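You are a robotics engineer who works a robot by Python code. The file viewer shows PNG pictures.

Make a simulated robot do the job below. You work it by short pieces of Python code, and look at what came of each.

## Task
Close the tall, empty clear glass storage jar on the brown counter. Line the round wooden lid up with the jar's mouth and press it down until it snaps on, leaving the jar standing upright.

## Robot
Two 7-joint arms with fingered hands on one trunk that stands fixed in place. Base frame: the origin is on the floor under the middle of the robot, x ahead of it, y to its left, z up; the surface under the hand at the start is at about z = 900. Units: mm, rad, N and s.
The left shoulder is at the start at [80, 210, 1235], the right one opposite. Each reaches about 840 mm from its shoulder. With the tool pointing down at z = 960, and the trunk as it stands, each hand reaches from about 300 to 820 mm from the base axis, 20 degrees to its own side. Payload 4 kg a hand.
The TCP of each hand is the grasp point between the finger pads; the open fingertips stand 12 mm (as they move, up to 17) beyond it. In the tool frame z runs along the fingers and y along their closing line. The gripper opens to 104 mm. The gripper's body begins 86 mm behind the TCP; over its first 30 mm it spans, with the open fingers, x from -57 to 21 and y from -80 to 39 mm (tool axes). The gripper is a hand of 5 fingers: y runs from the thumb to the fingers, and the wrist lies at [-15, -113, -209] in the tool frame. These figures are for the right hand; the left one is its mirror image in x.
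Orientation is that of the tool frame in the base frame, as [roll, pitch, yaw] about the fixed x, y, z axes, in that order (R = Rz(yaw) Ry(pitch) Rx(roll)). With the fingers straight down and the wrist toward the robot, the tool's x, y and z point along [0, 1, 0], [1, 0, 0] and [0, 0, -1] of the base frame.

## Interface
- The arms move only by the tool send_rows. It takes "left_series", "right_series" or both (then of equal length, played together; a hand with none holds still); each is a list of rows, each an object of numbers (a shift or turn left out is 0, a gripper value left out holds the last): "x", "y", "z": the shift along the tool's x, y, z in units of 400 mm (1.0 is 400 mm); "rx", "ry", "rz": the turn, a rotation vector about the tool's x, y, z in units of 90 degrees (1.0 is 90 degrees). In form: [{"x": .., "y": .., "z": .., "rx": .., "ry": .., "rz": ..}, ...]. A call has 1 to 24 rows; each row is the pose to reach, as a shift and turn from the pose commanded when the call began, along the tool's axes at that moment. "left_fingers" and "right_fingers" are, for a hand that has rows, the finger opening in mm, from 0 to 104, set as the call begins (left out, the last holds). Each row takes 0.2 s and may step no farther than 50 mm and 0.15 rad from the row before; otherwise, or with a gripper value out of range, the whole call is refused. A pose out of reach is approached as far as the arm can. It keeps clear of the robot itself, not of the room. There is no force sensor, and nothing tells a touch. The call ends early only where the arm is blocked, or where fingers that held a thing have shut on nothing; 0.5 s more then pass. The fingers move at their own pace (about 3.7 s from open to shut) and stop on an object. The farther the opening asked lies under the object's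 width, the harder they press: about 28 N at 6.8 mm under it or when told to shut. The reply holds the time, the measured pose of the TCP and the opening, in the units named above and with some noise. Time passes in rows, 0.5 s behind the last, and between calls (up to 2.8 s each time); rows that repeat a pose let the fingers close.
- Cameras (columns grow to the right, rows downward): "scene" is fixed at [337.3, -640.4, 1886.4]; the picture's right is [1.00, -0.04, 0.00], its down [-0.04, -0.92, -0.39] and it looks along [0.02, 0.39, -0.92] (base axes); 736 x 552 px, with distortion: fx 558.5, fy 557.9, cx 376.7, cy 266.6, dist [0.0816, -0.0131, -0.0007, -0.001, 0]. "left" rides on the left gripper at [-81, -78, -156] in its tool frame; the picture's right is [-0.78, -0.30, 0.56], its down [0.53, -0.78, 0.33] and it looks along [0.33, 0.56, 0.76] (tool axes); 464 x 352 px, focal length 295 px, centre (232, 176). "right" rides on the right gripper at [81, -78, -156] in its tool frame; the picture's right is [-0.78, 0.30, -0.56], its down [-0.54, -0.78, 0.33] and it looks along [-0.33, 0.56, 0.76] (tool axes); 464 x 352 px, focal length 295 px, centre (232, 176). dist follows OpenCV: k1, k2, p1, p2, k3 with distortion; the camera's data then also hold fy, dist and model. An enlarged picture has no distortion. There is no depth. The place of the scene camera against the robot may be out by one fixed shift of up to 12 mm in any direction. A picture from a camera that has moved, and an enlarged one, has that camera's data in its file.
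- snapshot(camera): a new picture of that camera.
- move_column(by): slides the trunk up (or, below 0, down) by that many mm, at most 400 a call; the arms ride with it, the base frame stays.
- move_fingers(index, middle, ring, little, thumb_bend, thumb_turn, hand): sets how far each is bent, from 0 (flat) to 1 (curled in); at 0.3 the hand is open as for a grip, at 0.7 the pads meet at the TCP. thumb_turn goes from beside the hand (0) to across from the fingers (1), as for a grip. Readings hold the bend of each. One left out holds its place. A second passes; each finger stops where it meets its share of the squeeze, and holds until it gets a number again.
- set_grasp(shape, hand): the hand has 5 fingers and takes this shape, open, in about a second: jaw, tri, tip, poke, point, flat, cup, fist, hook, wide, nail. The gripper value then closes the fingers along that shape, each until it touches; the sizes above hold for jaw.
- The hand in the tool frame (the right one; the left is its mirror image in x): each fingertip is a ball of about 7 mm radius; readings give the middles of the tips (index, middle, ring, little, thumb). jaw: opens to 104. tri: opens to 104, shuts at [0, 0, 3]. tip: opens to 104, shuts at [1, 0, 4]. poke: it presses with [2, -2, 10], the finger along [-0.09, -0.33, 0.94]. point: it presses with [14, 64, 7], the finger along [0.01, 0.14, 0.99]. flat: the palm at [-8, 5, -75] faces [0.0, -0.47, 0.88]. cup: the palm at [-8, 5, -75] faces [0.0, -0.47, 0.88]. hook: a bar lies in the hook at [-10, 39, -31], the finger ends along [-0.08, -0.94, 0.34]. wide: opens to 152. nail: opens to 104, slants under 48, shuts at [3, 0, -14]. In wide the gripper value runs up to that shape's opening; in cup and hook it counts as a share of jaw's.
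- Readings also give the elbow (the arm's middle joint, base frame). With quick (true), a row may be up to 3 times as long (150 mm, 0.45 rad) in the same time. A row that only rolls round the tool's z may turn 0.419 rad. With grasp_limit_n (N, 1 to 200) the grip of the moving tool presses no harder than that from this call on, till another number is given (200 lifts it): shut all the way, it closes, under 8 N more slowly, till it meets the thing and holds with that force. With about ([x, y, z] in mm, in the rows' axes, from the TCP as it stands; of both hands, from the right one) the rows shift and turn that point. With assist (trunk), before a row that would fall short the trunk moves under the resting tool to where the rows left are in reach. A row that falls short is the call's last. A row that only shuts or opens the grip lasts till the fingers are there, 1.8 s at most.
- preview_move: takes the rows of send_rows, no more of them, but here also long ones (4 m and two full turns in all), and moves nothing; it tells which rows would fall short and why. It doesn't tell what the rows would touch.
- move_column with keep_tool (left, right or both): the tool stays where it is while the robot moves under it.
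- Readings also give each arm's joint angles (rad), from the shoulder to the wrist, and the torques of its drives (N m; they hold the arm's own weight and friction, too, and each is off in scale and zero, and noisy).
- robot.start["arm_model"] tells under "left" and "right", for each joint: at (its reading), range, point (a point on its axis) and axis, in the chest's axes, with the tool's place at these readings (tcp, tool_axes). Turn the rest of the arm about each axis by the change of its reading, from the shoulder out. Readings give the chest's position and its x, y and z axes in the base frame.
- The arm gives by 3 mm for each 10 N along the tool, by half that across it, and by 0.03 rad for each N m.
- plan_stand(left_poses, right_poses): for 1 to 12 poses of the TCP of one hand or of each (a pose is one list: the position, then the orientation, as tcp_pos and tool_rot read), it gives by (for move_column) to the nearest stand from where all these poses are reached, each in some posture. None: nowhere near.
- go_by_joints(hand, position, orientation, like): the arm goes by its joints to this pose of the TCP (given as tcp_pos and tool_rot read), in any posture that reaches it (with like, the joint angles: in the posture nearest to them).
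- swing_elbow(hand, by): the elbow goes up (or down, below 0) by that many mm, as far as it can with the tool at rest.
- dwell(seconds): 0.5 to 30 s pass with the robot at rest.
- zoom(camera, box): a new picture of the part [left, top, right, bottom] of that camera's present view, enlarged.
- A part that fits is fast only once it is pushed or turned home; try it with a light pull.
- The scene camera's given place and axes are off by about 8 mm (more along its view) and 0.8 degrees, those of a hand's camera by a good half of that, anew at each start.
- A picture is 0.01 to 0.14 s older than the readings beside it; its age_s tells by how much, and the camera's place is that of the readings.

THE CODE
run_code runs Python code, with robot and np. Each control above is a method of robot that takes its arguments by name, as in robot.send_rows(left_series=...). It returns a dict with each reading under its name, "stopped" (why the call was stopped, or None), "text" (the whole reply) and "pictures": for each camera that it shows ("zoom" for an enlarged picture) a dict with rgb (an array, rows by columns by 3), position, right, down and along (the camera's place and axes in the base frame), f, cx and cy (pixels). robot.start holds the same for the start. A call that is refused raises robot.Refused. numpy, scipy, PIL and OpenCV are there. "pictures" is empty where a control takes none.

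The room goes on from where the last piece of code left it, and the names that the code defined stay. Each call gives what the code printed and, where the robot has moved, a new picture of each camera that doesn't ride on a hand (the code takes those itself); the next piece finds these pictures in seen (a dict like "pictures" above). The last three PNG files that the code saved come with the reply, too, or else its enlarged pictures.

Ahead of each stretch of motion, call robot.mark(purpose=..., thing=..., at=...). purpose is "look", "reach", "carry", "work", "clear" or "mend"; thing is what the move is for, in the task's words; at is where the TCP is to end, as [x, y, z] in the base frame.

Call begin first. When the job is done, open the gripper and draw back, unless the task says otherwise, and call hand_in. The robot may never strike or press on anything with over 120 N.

Request:
begin()

```text
The code runs in /workdir/runs/start0.
time_s: 0.0
left_tcp_pos: [592.1, -17.9, 1222.4]
left_tool_rot: [-3.139, -0.001, 1.571]
left_grip_width: 103.6
left_shape: jaw
left_bend: [0.3, 0.3, 0.3, 0.3, 0.3, 0.97]
left_fingertips: [[-5.8, 57.3, 3.2], [11.0, 58.8, 4.5], [28.0, 59.5, -0.5], [42.8, 56.9, -18.7], [0.8, -58.6, 1.8]]
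left_joint angles: [-0.407, 1.436, -0.143, 1.107, -0.143, -1.951, 0.375]
left_joint torques: [-0.16, 15.44, 1.8, 3.1, -0.31, 0.6, -0.43]
left_elbow: [351.5, 96.5, 1176.9]
right_tcp_pos: [324.1, -495.5, 1275.4]
right_tool_rot: [-3.141, 0.0, 1.57]
right_grip_width: 103.8
right_shape: jaw
right_bend: [0.3, 0.3, 0.3, 0.3, 0.3, 0.97]
right_fingertips: [[6.2, 58.0, 2.8], [-10.6, 58.4, 4.2], [-27.8, 59.4, 0.4], [-42.5, 57.1, -19.3], [0.4, -59.8, 2.4]]
right_joint angles: [1.58, 1.578, -0.482, 1.504, 1.552, -2.012, -0.072]
right_joint torques: [0.96, 9.38, 2.68, -0.72, -0.09, 1.07, -0.18]
right_elbow: [67.5, -511.9, 1216.4]
trunk travel left (down, up): [-610.0, 230.0]
chest position: [3.4, -1.7, 1235.5]
chest axes: [[1.0, 0.0, -0.0023], [0.0, 1.0, 0.0019], [0.0023, -0.0019, 1.0]]
at 0 s; pictures: scene
```

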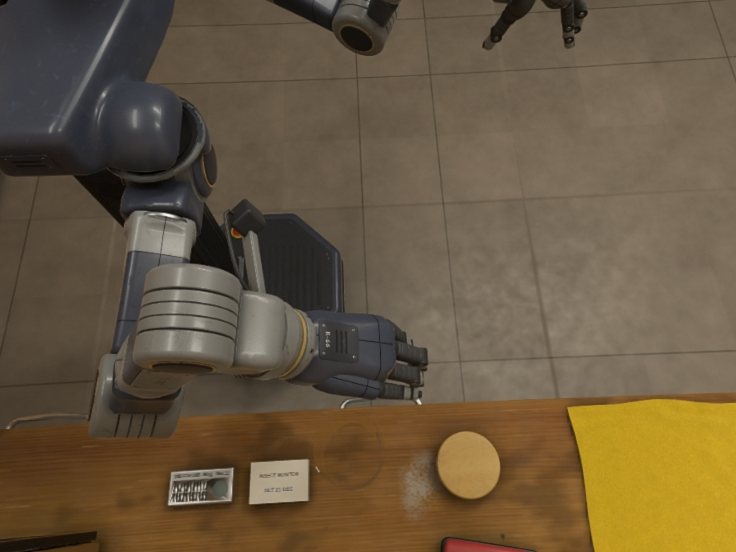

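```python
from PIL import Image
import cv2
print(robot.start.keys())
print(robot.start['arm_model'])
z=robot.zoom(camera='scene',box=[300,380,530,552])
print({k:v for k,v in z['pictures']['zoom'].items() if k!='rgb'}, z['pictures']['zoom']['rgb'].shape)
Image.fromarray(z['pictures']['zoom']['rgb']).save('z1.png')
r=robot.snapshot(camera='right');print({k:v for k,v in r['pictures']['right'].items() if k!='rgb'})
Image.fromarray(r['pictures']['right']['rgb']).resize((928,704),Image.BICUBIC).save('r.png')
l=robot.snapshot(camera='left')
Image.fromarray(l['pictures']['left']['rgb']).resize((928,704),Image.BICUBIC).save('l.png')
print(robot.start['pictures']['scene'].keys())
```

```text
dict_keys(['stopped', 'text', 'time_s', 'left_tcp_pos', 'left_tool_rot', 'left_grip_width', 'left_shape', 'left_bend', 'left_fingertips', 'left_joint angles', 'left_joint torques', 'left_elbow', 'right_tcp_pos', 'right_tool_rot', 'right_grip_width', 'right_shape', 'right_bend', 'right_fingertips', 'right_joint angles', 'right_joint torques', 'right_elbow', 'trunk travel left (down, up)', 'chest position', 'chest axes', 'pictures', 'arm_model'])
{'left': {'at': [-0.40631, 1.43693, -0.14312, 1.10689, -0.14364, -1.95163, 0.37455], 'range': [[-1.8675, 1.8675], [-1.15192, 2.16421], [-2.56563, 2.56563], [0.03491, 2.56563], [-2.86234, 2.86234], [-2.00713, 2.00713], [-3.00197, 3.00197]], 'point': [[77.0, 212.4, 69.9], [77.2, 212.3, -0.1], [159.1, 177.0, -11.9], [349.1, 98.4, -58.9], [377.9, 71.4, 30.8], [472.5, 2.5, 198.0], [514.8, 2.3, 142.2]], 'axis': [[-0.0023, 0.0019, 1.0], [-0.3952, -0.9186, 0.0008], [-0.9107, 0.3919, 0.1306], [-0.4083, -0.902, -0.1406], [-0.4636, 0.3376, -0.8192], [-0.2915, -0.9312, -0.2188], [-0.6045, 0.0021, 0.7966]], 'slides': [False, False, False, False, False, False, False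], 'tcp': [586.6, -13.1, -10.9], 'tool_axes': [[0.0, 1.0, -0.0026], [1.0, 0.0, 0.0033], [0.0033, -0.0026, -1.0]]}, 'right': {'at': [1.58005, 1.57813, -0.48136, 1.50482, 1.55142, -2.01289, -0.07121], 'range': [[-1.8675, 1.8675], [-1.15192, 2.16421], [-2.56563, 2.56563], [0.03491, 2.56563], [-2.86234, 2.86234], [-2.00713, 2.00713], [-3.00197, 3.00197]], 'point': [[77.0, -207.6, 70.7], [77.2, -207.7, 0.7], [76.3, -297.7, 1.5], [65.2, -507.7, -14.3], [110.1, -493.7, 71.7], [203.8, -506.4, 252.5], [246.1, -506.5, 196.7]], 'axis': [[0.0023, -0.0019, -1.0], [-1.0, 0.0092, -0.0023], [-0.0092, -0.9999, 0.0093], [-0.8873, 0.0125, 0.461], [0.4594, -0.062, 0.886], [-0.0567, -0.9976, -0.0403], [0.6046, -0.0022, -0.7965]], 'slides': [False, False, False, False, False, False, False], 'tcp': [318.0, -491.9, 43.6], 'tool_axes': [[0.0, 1.0, -0.0027], [1.0, 0.0, 0.0035], [0.0035, -0.0027, -1.0]]}}
{'position': array([ 337.3, -640.4, 1886.4]), 'right': array([ 0.9991, -0.0427,  0.    ]), 'down': array([-0.0393, -0.9206, -0.3886]), 'along': array([ 0.0166,  0.3882, -0.9214]), 'f': 1800.0, 'cx': 245.7, 'cy': -355.9, 'age_s': 0.098} (550, 736, 3)
{'position': array([ 244.8, -416.4, 1429.9]), 'right': array([ 0.2949, -0.7771,  0.556 ]), 'down': array([-0.7783, -0.533 , -0.332 ]), 'along': array([ 0.5543, -0.3348, -0.762 ]), 'f': 295.1, 'cx': 232.0, 'cy': 176.0, 'age_s': 0.054}
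dict_keys(['position', 'right', 'down', 'along', 'f', 'cx', 'cy', 'fy', 'dist', 'model', 'age_s', 'rgb'])
at 0 s; pictures: z1.png, r.png, l.png
```

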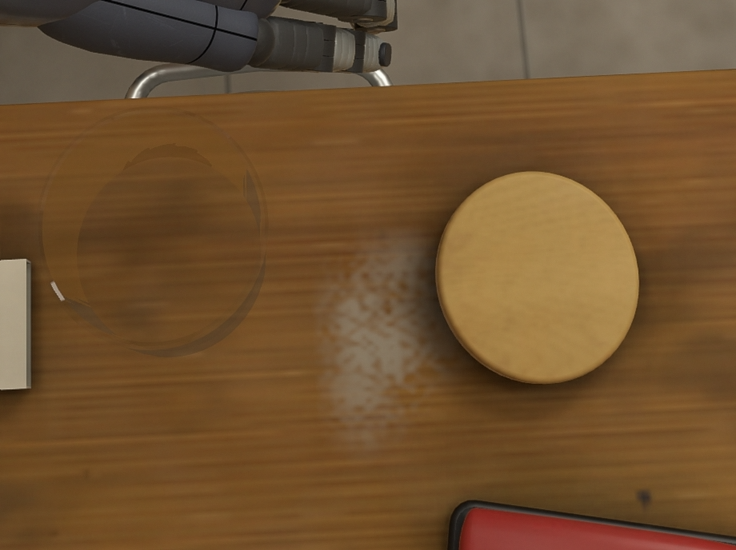

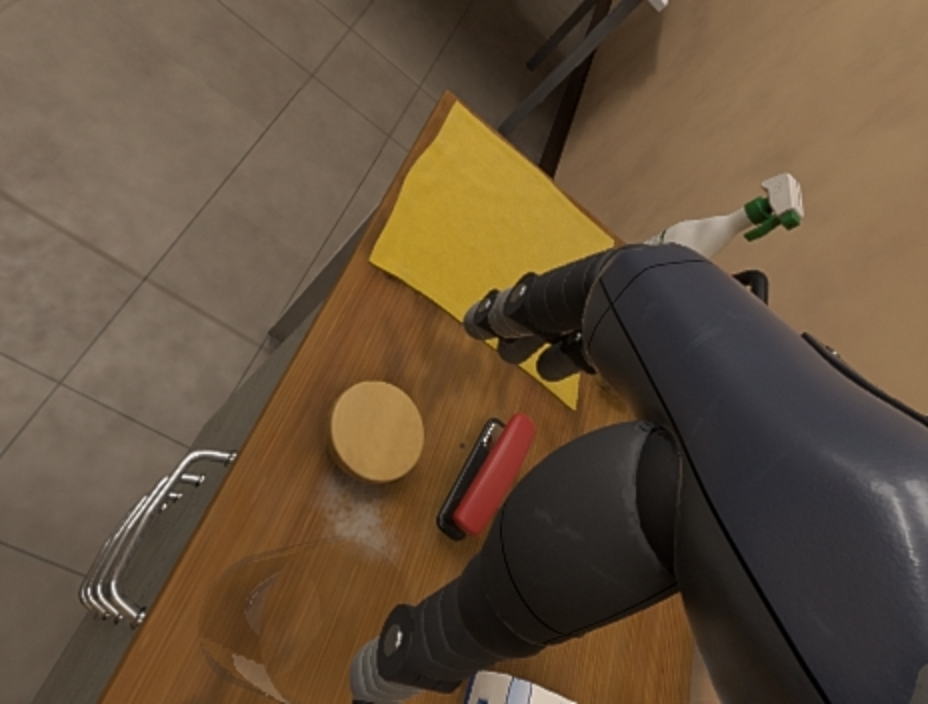

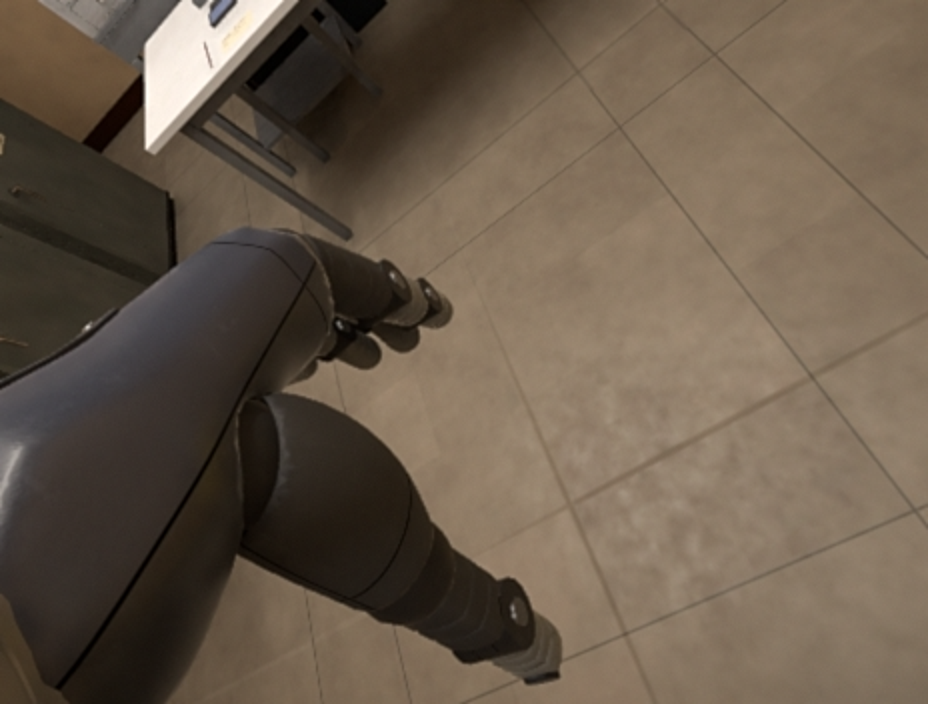

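```python
def Z(cam,box,name=None):
    p=robot.zoom(camera=cam,box=box)['pictures']['zoom']
    if name: Image.fromarray(p['rgb']).save(name)
    print(name,p['rgb'].shape,{k:v for k,v in p.items() if k in('f','cx','cy')})
    return p
s_jar=Z('scene',[295,410,415,500],'a.png')
r_jar=Z('right',[80,252,213,352],'b.png')
r_lid=Z('right',[135,175,241,255],'c.png')
s_lid=Z('scene',[410,420,530,510])
```

```text
a.png (550, 736, 3) {'f': 3447.0, 'cx': 500.3, 'cy': -876.8}
b.png (352, 464, 3) {'f': 1029.7, 'cx': 530.3, 'cy': -262.0}
c.png (352, 464, 3) {'f': 1292.0, 'cx': 424.6, 'cy': 5.3}
None (550, 736, 3) {'f': 3461.3, 'cx': -204.3, 'cy': -940.3}
at 0 s; pictures: a.png, b.png, c.png
```

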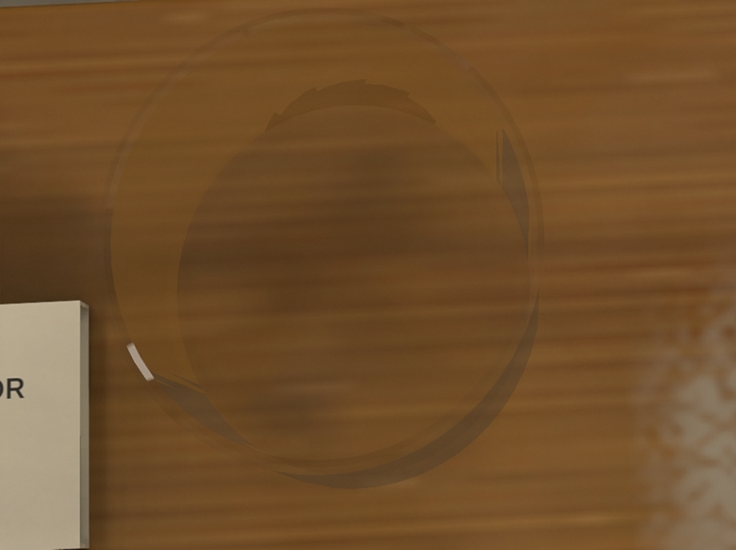

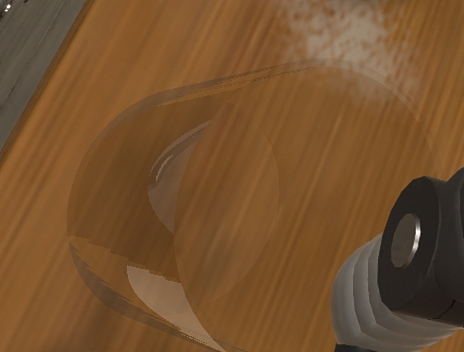

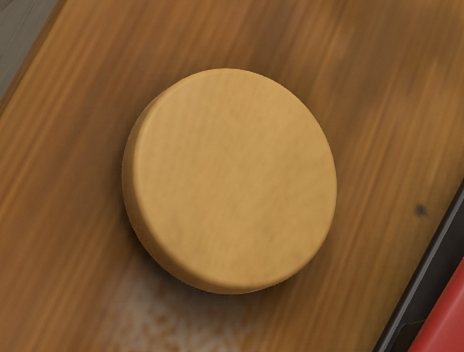

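```python
def ray(p,u,v):
    if 'dist' in p and p.get('dist') is not None:
        K=np.array([[p['f'],0,p['cx']],[0,p.get('fy',p['f']),p['cy']],[0,0,1]])
        x,y=cv2.undistortPoints(np.array([[[u,v]]],float),K,np.array(p['dist'],float))[0,0]
    else: x,y=(u-p['cx'])/p['f'],(v-p['cy'])/p['f']
    d=np.array(p['right'])*x+np.array(p['down'])*y+np.array(p['along'])
    return np.array(p['position'],float),d/np.linalg.norm(d)
def onz(p,u,v,z):
    o,d=ray(p,u,v); return o+d*(z-o[2])/d[2]
def tri(*obs):
    A=np.zeros((3,3));b=np.zeros(3);rs=[ray(*o) for o in obs]
    for o,d in rs:
        M=np.eye(3)-np.outer(d,d);A+=M;b+=M@o
    x=np.linalg.solve(A,b)
    return x,[np.linalg.norm(np.cross(x-o,d)) for o,d in rs]
def proj(p,X):
    X=np.atleast_2d(X)-np.array(p['position'])
    z=X@np.array(p['along'])
    return np.c_[p['cx']+p['f']*(X@np.array(p['right']))/z,p['cy']+p['f']*(X@np.array(p['down']))/z]
z1=z['pictures']['zoom']
print('spot',tri((z1,644,497),(r_lid,421,210)))
print('lid top',tri((z1,539,275),(r_lid,235,175)))
def enh(ps,name,s=12,g=6,scale=1):
    a=np.mean([p['rgb'].astype(float) for p in ps],0)
    b=cv2.GaussianBlur(a,(0,0),s)
    o=np.clip(128+g*(cv2.GaussianBlur(a,(0,0),0.8)-b),0,255).astype(np.uint8)
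    if scale!=1:o=cv2.resize(o,None,fx=scale,fy=scale,interpolation=cv2.INTER_CUBIC)
    Image.fromarray(o).save(name);return o
e1=enh([s_jar],'a.png',g=10)
e2=enh([r_jar],'b.png',g=8,scale=2)
Image.fromarray(s_lid['rgb']).save('c.png')
```

```text
spot (array([ 533.87930704, -693.6978955 ,  885.08072469]), [np.float64(2.1983399388643297), np.float64(2.198339938864191)])
lid top (array([ 489.26250715, -587.47883415,  903.76413504]), [np.float64(2.4065448964040987), np.float64(2.4065448964041223)])
at 0 s; pictures: a.png, b.png, c.png
```

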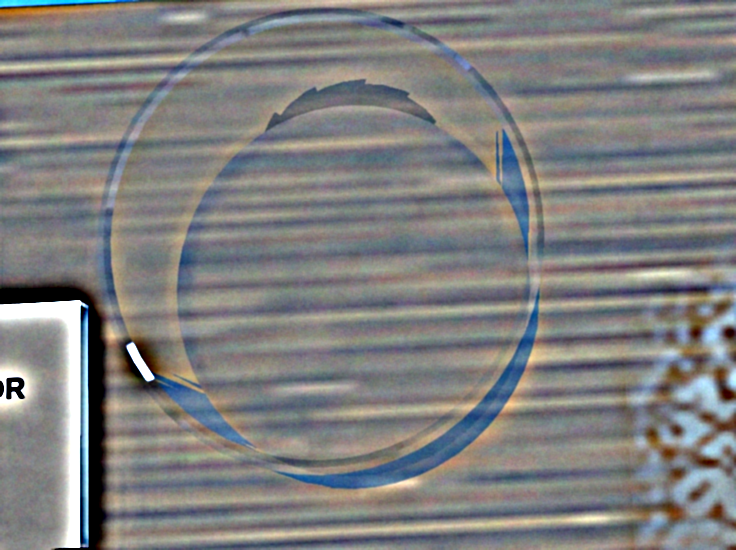

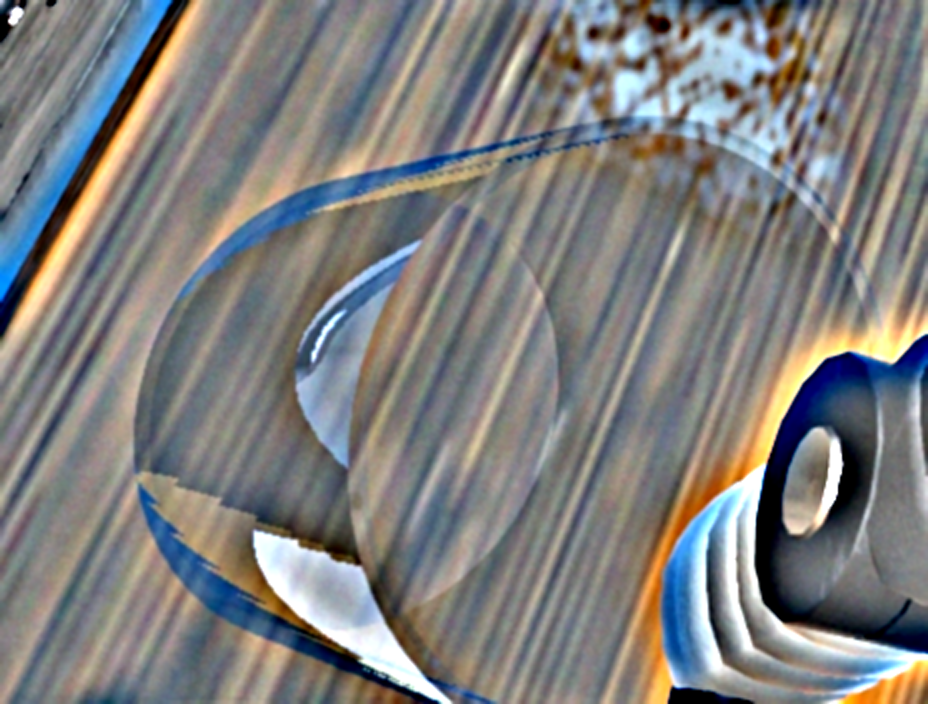

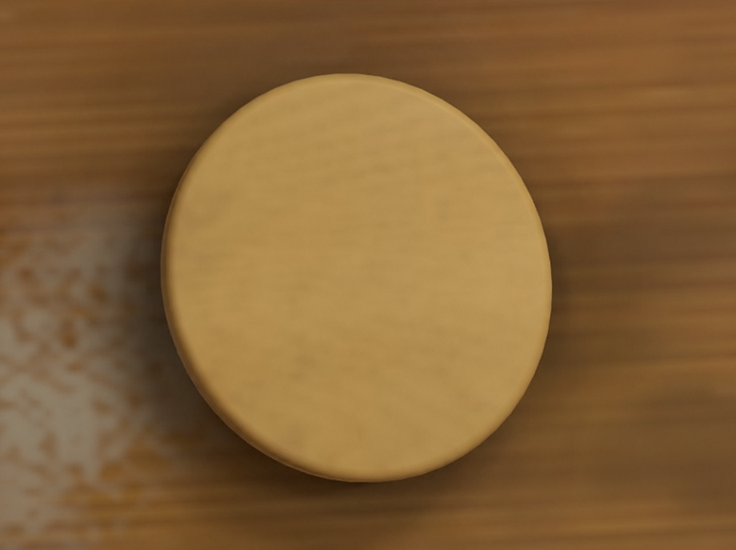

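```python
from scipy.optimize import least_squares
def circ(P):
    P=np.array(P)[:,:2];A=np.c_[2*P,np.ones(len(P))];s=np.linalg.lstsq(A,(P**2).sum(1),rcond=None)[0]
    r=np.sqrt(s[2]+s[0]**2+s[1]**2);return np.round([s[0],s[1],r,np.std(np.linalg.norm(P-s[:2],axis=1))],1)
rim_s=[(103,240),(126,346),(147,381),(325,8),(544,235),(315,473),(470,62),(190,54),(118,150),(524,140)]
rim_r=[(u/2,v/2) for u,v in [(347,490),(368,345),(420,240),(640,116),(780,161),(850,250),(881,325),(364,575),(440,690)]]
for zz in range(980,1100,10):
    print(zz,circ([onz(s_jar,*q,zz) for q in rim_s]),circ([onz(r_jar,*q,zz) for q in rim_r]))
lid_s=[(166,270),(345,73),(552,290),(365,480),(225,122),(490,135),(495,427),(222,412)]
lid_r=[(134,165),(226,68),(337,185),(245,285),(165,92),(305,106),(310,255),(165,245)]
for zz in range(880,950,10):
    print(zz,circ([onz(s_lid,*q,zz) for q in lid_s]),circ([onz(r_lid,*q,zz) for q in lid_r]))
a=Z('scene',[0,380,245,552],'a.png');b=Z('right',[150,150,420,352],'b.png');c=Z('scene',[480,360,736,552],'c.png')
```

```text
980 [ 2.962e+02 -5.590e+02  5.560e+01  4.000e-01] [ 3.057e+02 -5.995e+02  6.080e+01  3.000e-01]
990 [ 2.966e+02 -5.599e+02  5.500e+01  3.000e-01] [ 3.043e+02 -5.954e+02  5.940e+01  3.000e-01]
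1000 [ 2.971e+02 -5.608e+02  5.440e+01  3.000e-01] [ 3.030e+02 -5.914e+02  5.810e+01  3.000e-01]
1010 [ 2.975e+02 -5.617e+02  5.380e+01  3.000e-01] [ 3.016e+02 -5.873e+02  5.670e+01  3.000e-01]
1020 [ 2.980e+02 -5.626e+02  5.320e+01  3.000e-01] [ 3.002e+02 -5.832e+02  5.540e+01  3.000e-01]
1030 [ 2.985e+02 -5.635e+02  5.250e+01  3.000e-01] [ 2.989e+02 -5.792e+02  5.400e+01  2.000e-01]
1040 [ 2.989e+02 -5.644e+02  5.190e+01  3.000e-01] [ 2.975e+02 -5.751e+02  5.270e+01  2.000e-01]
1050 [ 2.994e+02 -5.653e+02  5.130e+01  3.000e-01] [ 2.962e+02 -5.710e+02  5.130e+01  2.000e-01]
1060 [ 2.998e+02 -5.662e+02  5.070e+01  3.000e-01] [ 2.948e+02 -5.669e+02  5.000e+01  2.000e-01]
1070 [ 3.003e+02 -5.671e+02  5.010e+01  3.000e-01] [ 2.935e+02 -5.629e+02  4.860e+01  2.000e-01]
1080 [ 3.007e+02 -5.680e+02  4.950e+01  3.000e-01] [ 2.921e+02 -5.588e+02  4.730e+01  2.000e-01]
1090 [ 3.012e+02 -5.689e+02  4.890e+01  3.000e-01] [ 2.908e+02 -5.547e+02  4.590e+01  2.000e-01]
880 [ 4.946e+02 -5.844e+02  5.290e+01  2.000e-01] [ 5.003e+02 -5.986e+02  5.320e+01  4.000e-01]
890 [ 4.93e+02 -5.85e+02  5.24e+01  2.00e-01] [ 4.956e+02 -5.953e+02  5.220e+01  4.000e-01]
900 [ 4.915e+02 -5.855e+02  5.190e+01  2.000e-01] [ 4.91e+02 -5.92e+02  5.13e+01  4.00e-01]
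910 [ 4.899e+02 -5.861e+02  5.130e+01  2.000e-01] [ 4.863e+02 -5.887e+02  5.030e+01  4.000e-01]
920 [ 4.883e+02 -5.866e+02  5.080e+01  2.000e-01] [ 4.817e+02 -5.853e+02  4.930e+01  4.000e-01]
930 [ 4.868e+02 -5.872e+02  5.030e+01  2.000e-01] [ 4.771e+02 -5.820e+02  4.830e+01  3.000e-01]
940 [ 4.852e+02 -5.877e+02  4.980e+01  2.000e-01] [ 4.724e+02 -5.787e+02  4.740e+01  3.000e-01]
a.png (550, 736, 3) {'f': 1750.6, 'cx': 1138.9, 'cy': -331.0}
b.png (352, 464, 3) {'f': 507.2, 'cx': 140.9, 'cy': 49.5}
c.png (550, 736, 3) {'f': 1626.0, 'cx': -287.7, 'cy': -264.7}
at 0 s; pictures: a.png, b.png, c.png
```

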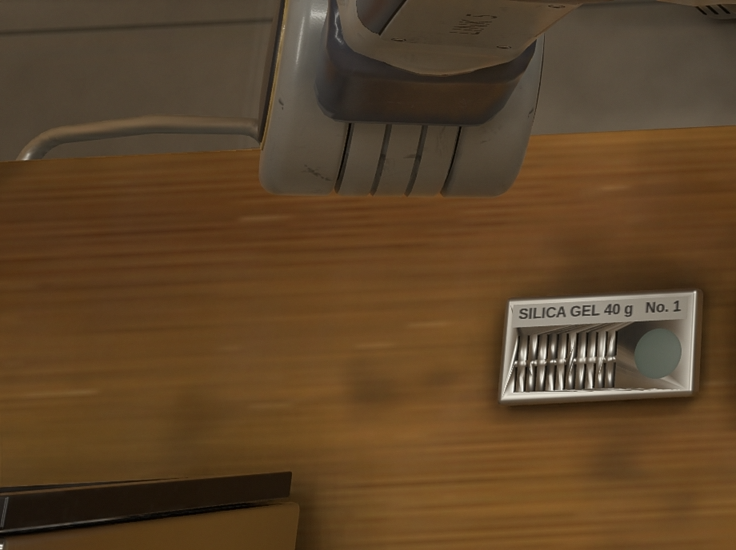

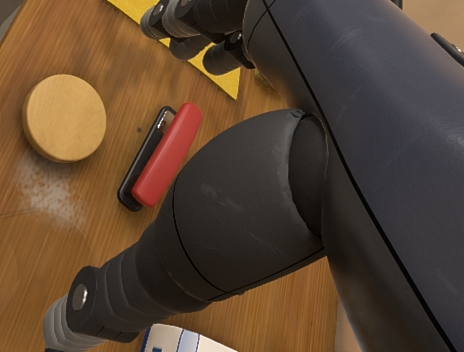

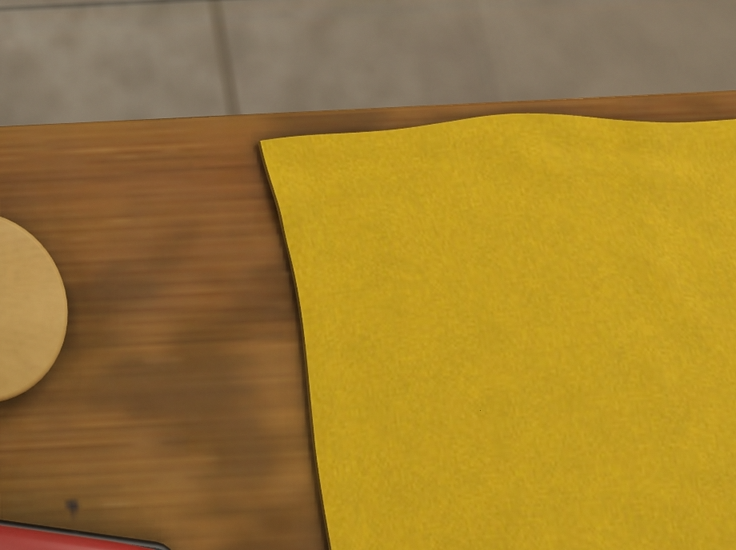

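```python
np.set_printoptions(suppress=True,precision=3,linewidth=160)
from scipy.spatial.transform import Rotation as Rot, Slerp
def mosaic(cam,k=3,region=None):
    W,H=(464,352) if cam!='scene' else (736,552)
    x0,y0,x1,y1=region or (0,0,W,H)
    tw,th=W/k,H/k
    nx=max(1,int(np.ceil((x1-x0-tw)/(tw*0.9)))+1);ny=max(1,int(np.ceil((y1-y0-th)/(th*0.9)))+1)
    tiles=[]
    for yy in np.linspace(min(y0,H-th),max(y1-th,0),ny):
        for xx in np.linspace(min(x0,W-tw),max(x1-tw,0),nx):
            tiles.append(robot.zoom(camera=cam,box=[int(xx),int(yy),int(xx+tw),int(yy+th)])['pictures']['zoom'])
    f=np.mean([t['f'] for t in tiles])
    ex=np.array([[-t['cx']/t['f'],-t['cy']/t['f'],(t['rgb'].shape[1]-t['cx'])/t['f'],(t['rgb'].shape[0]-t['cy'])/t['f']] for t in tiles])
    cx,cy=-ex[:,0].min()*f,-ex[:,1].min()*f;w,h=int(ex[:,2].max()*f+cx),int(ex[:,3].max()*f+cy)
    acc=np.zeros((h,w,3));wt=np.zeros((h,w))
    for t in tiles:
        s=f/t['f'];M=np.array([[s,0,cx-s*t['cx']],[0,s,cy-s*t['cy']]])
        hh,ww=t['rgb'].shape[:2]
        m=np.minimum.outer(np.minimum(np.arange(hh),np.arange(hh)[::-1]),np.minimum(np.arange(ww),np.arange(ww)[::-1])).astype(float)+0.01
        mw=cv2.warpAffine(m,M,(w,h));acc+=cv2.warpAffine(t['rgb'].astype(np.float32),M,(w,h),borderMode=cv2.BORDER_REPLICATE)*mw[...,None];wt+=mw
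    p=dict(rgb=(acc/np.maximum(wt,1e-6)[...,None]).clip(0,255).astype(np.uint8),f=f,cx=cx,cy=cy,cam=cam)
    for key in('position','right','down','along'):p[key]=np.mean([t[key] for t in tiles],0)
    print(cam,len(tiles),p['rgb'].shape,p['position'],np.std([t['position'] for t in tiles],0),np.std([t['along'] for t in tiles],0))
    return p
V={}
V['r0']=mosaic('right',4,(40,30,340,352));V['s0']=mosaic('scene',4,(150,385,736,552))
Image.fromarray(V['r0']['rgb']).save('a.png');Image.fromarray(V['s0']['rgb']).save('b.png')
print(robot.snapshot(camera='right')['text'])
def Rdown(yaw_deg): return Rot.from_euler('xyz',[np.pi,0,np.pi/2+np.radians(yaw_deg)])
cmd={'p':np.array(robot.start['right_tcp_pos'],float),'R':Rot.from_euler('xyz',robot.start['right_tool_rot'])}
def torows(poses):
    rows=[]
    for p,R in poses:
        d=cmd['R'].inv().apply(np.array(p)-cmd['p'])/400;r=(cmd['R'].inv()*R).as_rotvec()/(np.pi/2)
        rows.append(dict(zip(['x','y','z','rx','ry','rz'],map(float,[*d,*r]))))
    return rows
for yw in(-40,-50,-65):
    R=Rdown(yw)
    print(yw,robot.preview_move(right_series=torows([([490,-585,1100],R),([490,-585,915],R),([490,-585,1110],R),([300,-565,1110],R),([300,-565,1050],R)]))['text'])
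```

```text
right 12 (1288, 1200, 3) [ 244.8 -416.4 1429.9] [0. 0. 0.] [0. 0. 0.]
scene 8 (671, 2325, 3) [ 337.3 -640.4 1886.4] [0. 0. 0.] [0. 0. 0.]
taken
-40 every row is in reach
right fingertips at the last pose, as now bent (base frame): [[347.0, -598.0, 1048.0], [337.0, -611.0, 1047.0], [326.0, -624.0, 1051.0], [315.0, -634.0, 1070.0], [253.0, -527.0, 1049.0]]
-50 every row is in reach
right fingertips at the last pose, as now bent (base frame): [[340.0, -605.0, 1048.0], [328.0, -617.0, 1047.0], [315.0, -628.0, 1051.0], [302.0, -636.0, 1070.0], [261.0, -520.0, 1049.0]]
-65 every row is in reach
right fingertips at the last pose, as now bent (base frame): [[329.0, -615.0, 1048.0], [314.0, -623.0, 1047.0], [298.0, -630.0, 1051.0], [284.0, -635.0, 1070.0], [274.0, -511.0, 1049.0]]
at 0 s; pictures: scene, a.png
```

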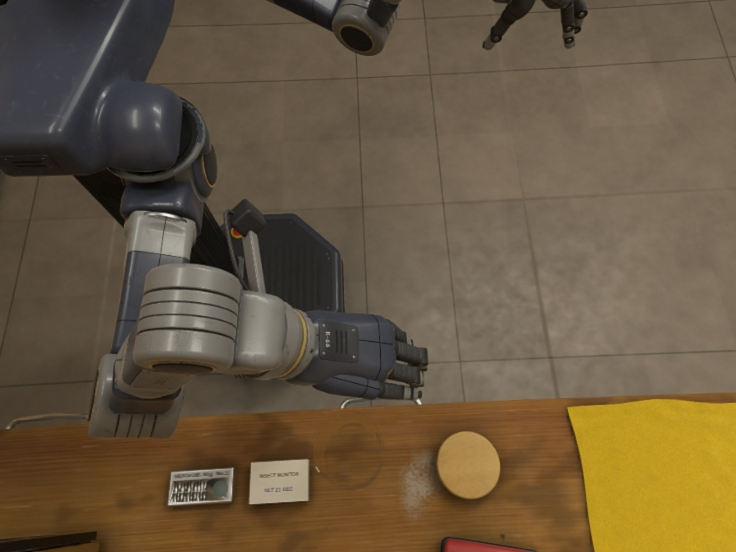

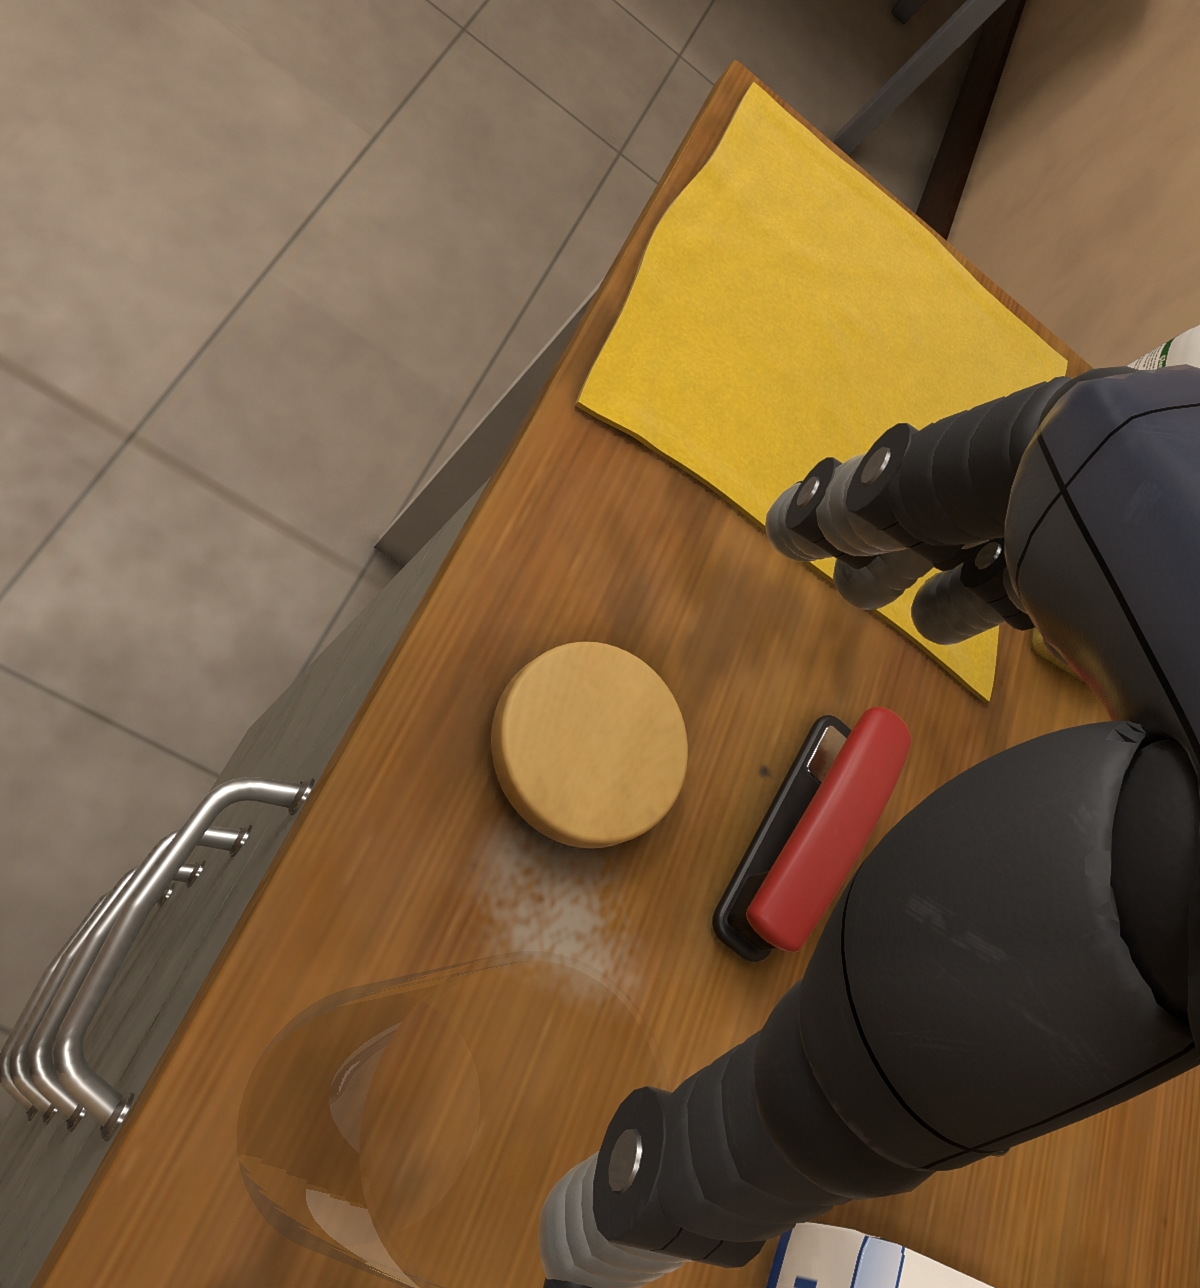

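```python
LOG=[]
def show(r):
    print({k:r[k] for k in('stopped','time_s','right_tcp_pos','right_tool_rot','right_grip_width','right_fingertips','right_bend','right_joint angles','right_joint torques','right_elbow','chest position') if k in r})
def send(poses,**kw):
    r=robot.send_rows(right_series=torows(poses),**kw)
    cmd['p'],cmd['R']=np.array(poses[-1][0],float),poses[-1][1]
    LOG.append((cmd['p'].copy(),cmd['R'],r));print('cmd',cmd['p'],cmd['R'].as_euler('xyz'));show(r)
    if r['stopped']:print(r['text'])
    return r
def line(p,R,n,ease=True):
    sl=Slerp([0,1],Rot.concatenate([cmd['R'],R]));t=np.arange(1,n+1)/n
    if ease:t=0.5*t+0.5*(3*t**2-2*t**3)
    return [(cmd['p']+(np.array(p)-cmd['p'])*s,sl(min(s,1))) for s in t]
V['r0']['rd']=robot.start
robot.mark(purpose='reach',thing='round wooden lid',at=[490,-585,915])
r=robot.set_grasp(shape='wide',hand='right');show(r)
r=send(line([420,-540,1140],Rdown(-35),7),right_fingers=134)
V['r1']=mosaic('right',3);V['r1']['rd']=r
Image.fromarray(V['r1']['rgb']).save('a.png')
```

```text
{'stopped': None, 'time_s': 0.9, 'right_tcp_pos': [324.4, -495.8, 1275.5], 'right_tool_rot': [-3.141, 0.0, 1.57], 'right_grip_width': 148.5, 'right_fingertips': [[5.8, 82.4, -12.9], [-10.8, 80.4, -11.0], [-27.3, 79.0, -13.3], [-45.1, 74.1, -34.1], [-1.5, -82.9, -13.7]], 'right_bend': [0.14, 0.18, 0.16, 0.05, 0.0, 1.0], 'right_joint angles': [1.58, 1.58, -0.482, 1.501, 1.552, -2.012, -0.072], 'right_joint torques': [0.69, 9.29, 2.72, -0.52, -0.1, 1.14, -0.15], 'right_elbow': [67.5, -511.9, 1216.4], 'chest position': [3.4, -1.7, 1235.5]}
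cmd [ 420. -540. 1140.] [3.142 0.    0.96 ]
{'stopped': None, 'time_s': 3.0, 'right_tcp_pos': [419.0, -542.7, 1138.2], 'right_tool_rot': [3.14, 0.0, 0.966], 'right_grip_width': 133.4, 'right_fingertips': [[6.5, 72.8, -6.6], [-11.3, 74.3, -4.8], [-28.6, 73.7, -8.4], [-42.9, 71.3, -30.4], [0.5, -73.2, -7.0]], 'right_bend': [0.22, 0.22, 0.2, 0.11, 0.0, 1.0], 'right_joint angles': [1.52, 1.365, -0.909, 1.642, 1.019, -1.663, 0.452], 'right_joint torques': [0.99, 9.41, 3.57, 0.6, -0.63, 1.02, -0.23], 'right_elbow': [77.9, -501.8, 1162.5], 'chest position': [3.2, -1.9, 1236.1]}
right 16 (1055, 1391, 3) [ 401.5 -431.3 1294.2] [0. 0. 0.] [0. 0. 0.]
at 3 s; pictures: scene, a.png
```

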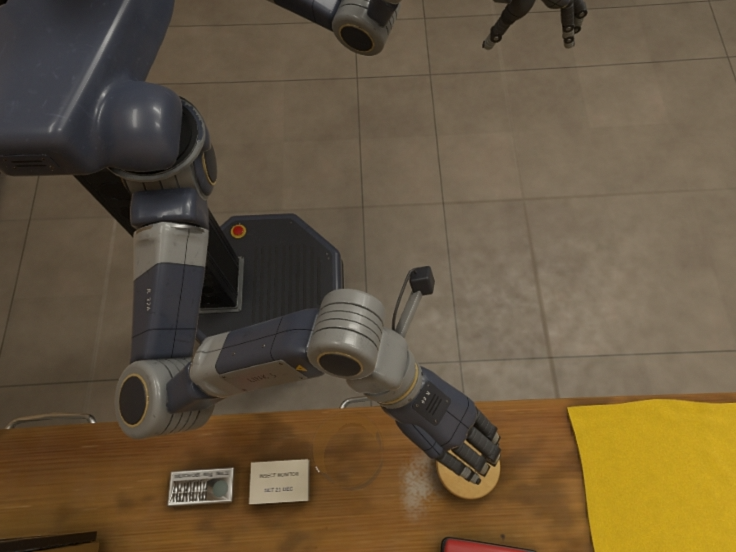

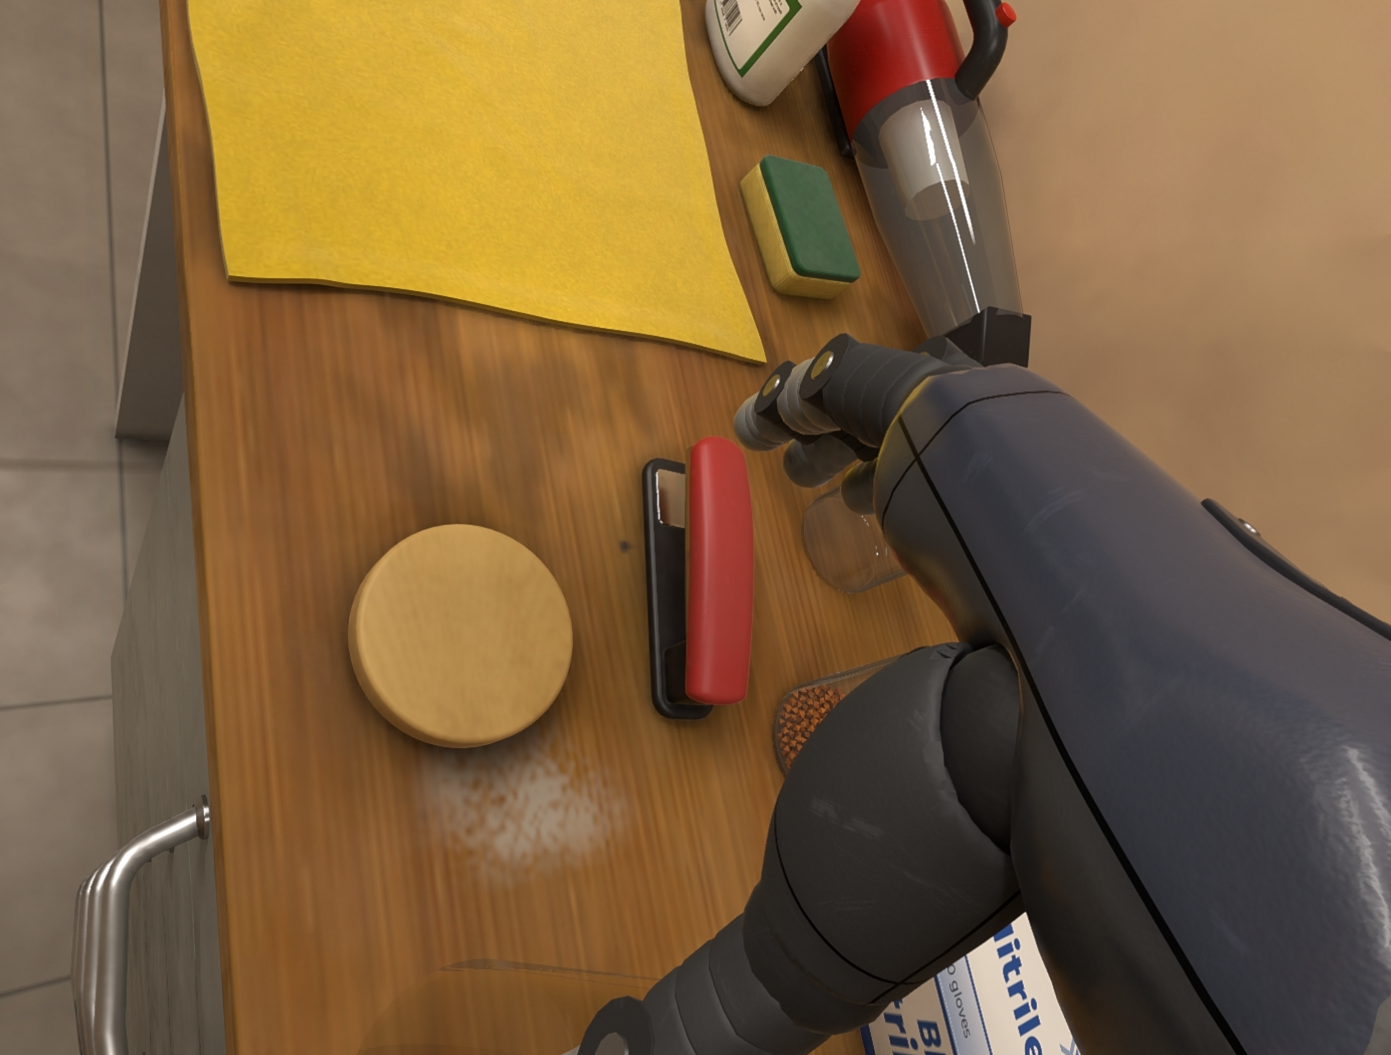

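```python
def ortho(p,z0,box=(300,-760,700,-480),res=0.4):
    xs=np.arange(box[0],box[2],res);ys=np.arange(box[3],box[1],-res)
    X,Y=np.meshgrid(xs,ys);uv=proj(p,np.c_[X.ravel(),Y.ravel(),np.full(X.size,z0)])
    return cv2.remap(p['rgb'],uv[:,0].reshape(X.shape).astype(np.float32),uv[:,1].reshape(X.shape).astype(np.float32),cv2.INTER_CUBIC)
print('spot',tri((V['r0'],765,771),(V['r1'],625,546)), tri((z1,644,497),(V['r1'],625,546)))
print('cloth',tri((V['r0'],577,402),(V['r1'],227,275)),tri((V['r0'],990,698),(V['r1'],765,360)))
lid_1=[(357,630),(460,524),(573,635),(465,739),(385,557),(540,556),(543,708),(388,708)]
for zz in range(890,950,10):
    print(zz,circ([onz(V['r1'],*q,zz) for q in lid_1]),circ([onz(r_lid,*q,zz) for q in lid_r]))
Image.fromarray(np.vstack([ortho(V[k],890,res=0.5) for k in('s0','r0','r1')])).save('a.png')
```

```text
spot (array([ 533.124, -696.272,  884.864]), [np.float64(1.2138178074797583), np.float64(1.2138178074793564)]) (array([ 532.795, -692.315,  892.727]), [np.float64(1.400057977897906), np.float64(1.4000579778979532)])
cloth (array([ 690.559, -506.565,  860.159]), [np.float64(0.1321591702976561), np.float64(0.1321591702975503)]) (array([ 664.508, -833.879,  891.103]), [np.float64(1.6671270421757443), np.float64(1.6671270421757618)])
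890 [ 491.9 -598.8   54.     0.9] [ 495.6 -595.3   52.2    0.4]
900 [ 489.6 -594.6   52.7    0.9] [ 491.  -592.    51.3    0.4]
910 [ 487.4 -590.5   51.3    0.9] [ 486.3 -588.7   50.3    0.4]
920 [ 485.1 -586.3   50.     0.9] [ 481.7 -585.3   49.3    0.4]
930 [ 482.9 -582.2   48.6    0.8] [ 477.1 -582.    48.3    0.3]
940 [ 480.7 -578.    47.3    0.8] [ 472.4 -578.7   47.4    0.3]
at 3 s; pictures: a.png
```

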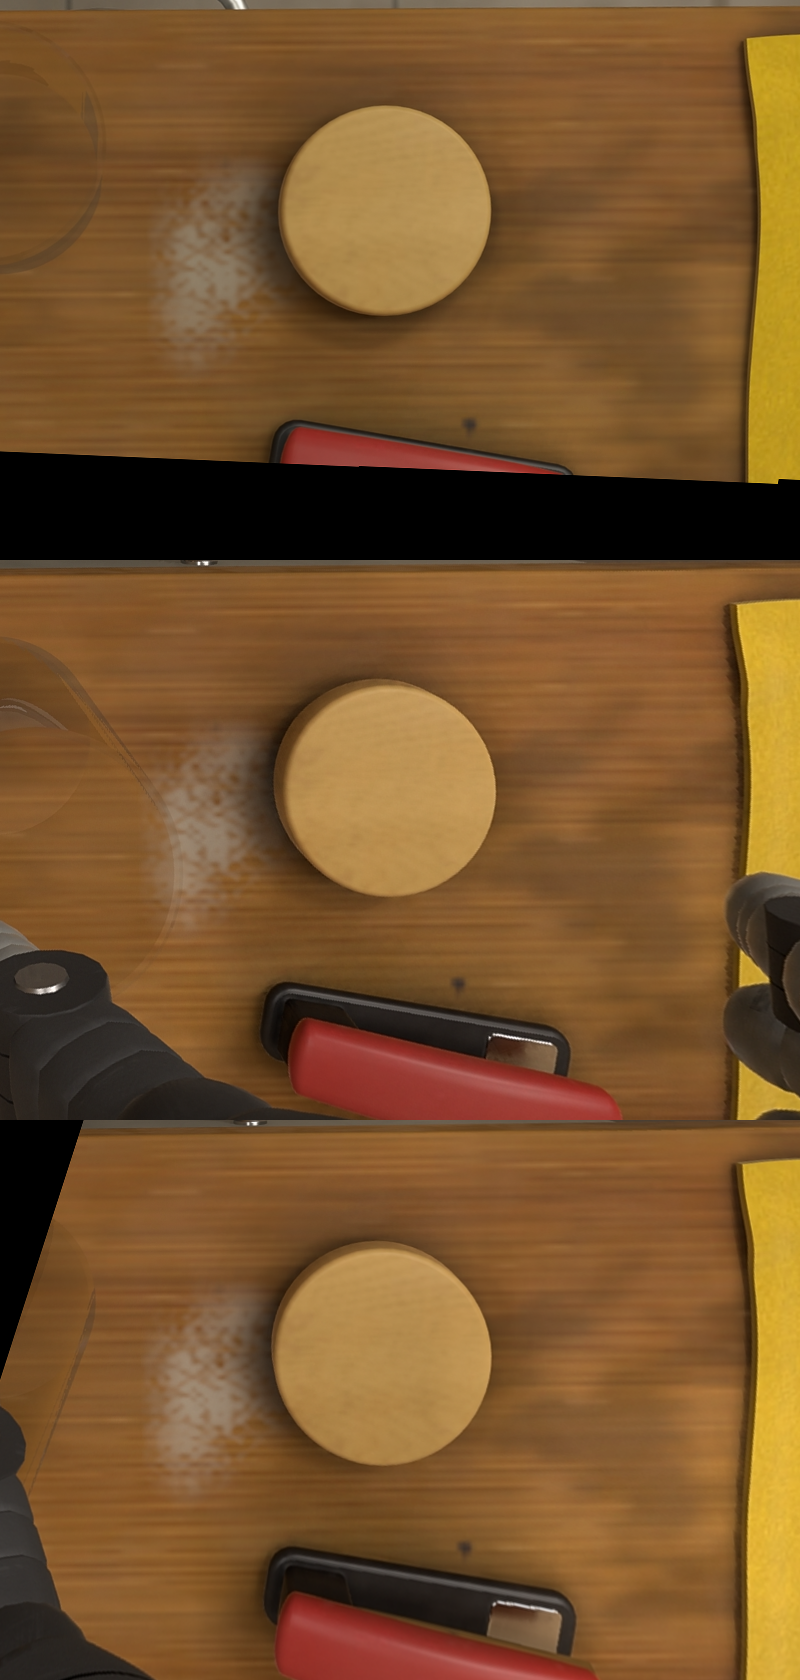

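```python
V['s1']=mosaic('scene',4,(280,260,560,552));V['s1']['rd']=r
r=send(line([490,-587,975],Rdown(-55),7))
V['r2']=mosaic('right',3);V['r2']['rd']=r
Image.fromarray(V['r2']['rgb']).save('a.png')
```

```text
scene 6 (1156, 1122, 3) [ 337.3 -640.4 1886.4] [0. 0. 0.] [0. 0. 0.]
cmd [ 490. -587.  975.] [-3.142  0.     0.611]
{'stopped': None, 'time_s': 5.5, 'right_tcp_pos': [488.5, -587.6, 975.1], 'right_tool_rot': [-3.136, 0.002, 0.61], 'right_grip_width': 133.4, 'right_fingertips': [[6.5, 72.8, -6.6], [-11.3, 74.3, -4.8], [-28.6, 73.7, -8.4], [-42.9, 71.3, -30.4], [-0.6, -74.8, -7.3]], 'right_bend': [0.22, 0.22, 0.2, 0.11, 0.0, 1.0], 'right_joint angles': [1.34, 1.124, -1.155, 1.358, 0.569, -1.379, 0.789], 'right_joint torques': [0.63, 10.94, 3.78, 2.23, -0.8, 0.79, -0.2], 'right_elbow': [119.9, -475.0, 1098.1], 'chest position': [2.6, -2.1, 1235.4]}
right 16 (1055, 1391, 3) [ 512.3 -477.7 1131.5] [0. 0. 0.] [0. 0. 0.]
at 6 s; pictures: scene, a.png
```

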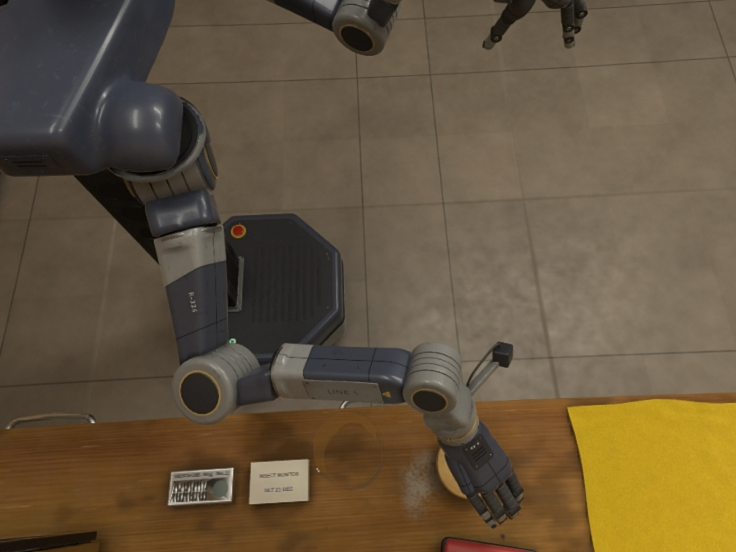

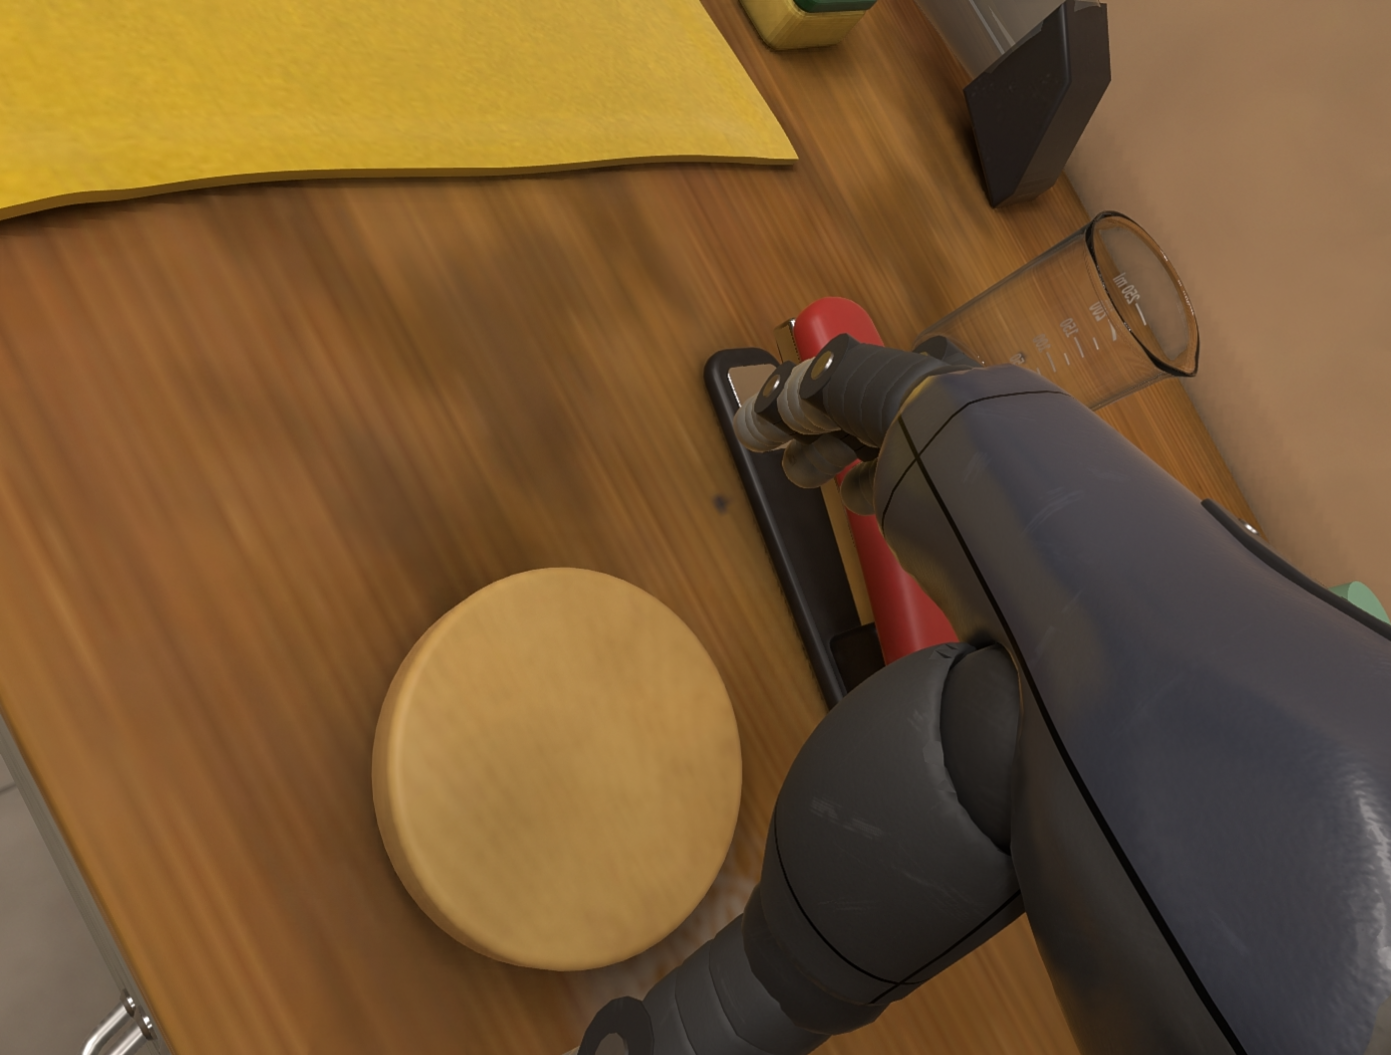

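```python
V['s2']=mosaic('scene',4,(280,330,560,552));V['s2']['rd']=r
print('spot',tri((V['r0'],765,771),(V['r1'],625,546),(V['r2'],721,503)))
print('cloth',tri((V['r0'],990,698),(V['r1'],765,360),(V['r2'],797,158)))
box=(330,-840,700,-480);res=0.4
def hp(o):
    g=cv2.cvtColor(o,cv2.COLOR_RGB2GRAY).astype(np.float32)
    return cv2.GaussianBlur(g,(0,0),1.5)-cv2.GaussianBlur(g,(0,0),10)
O={k:ortho(V[k],892,box,res) for k in('s0','r0','r1','r2')}
Hh={k:hp(O[k]) for k in O}
im=np.vstack([np.hstack([Hh['s0'],Hh['r0']]),np.hstack([Hh['r1'],Hh['r2']])])
Image.fromarray(np.clip(128+im*14,0,255).astype(np.uint8)).resize((1388,1350)).save('a.png')
```

```text
scene 4 (879, 1121, 3) [ 337.3 -640.4 1886.4] [0. 0. 0.] [0. 0. 0.]
spot (array([ 529.31 , -691.44 ,  894.834]), [np.float64(2.2670784531461545), np.float64(1.4149932160743328), np.float64(1.7386639063929095)])
cloth (array([ 655.817, -823.095,  904.402]), [np.float64(2.849650036983892), np.float64(1.9407892997128813), np.float64(1.7346310749233487)])
at 6 s; pictures: a.png
```

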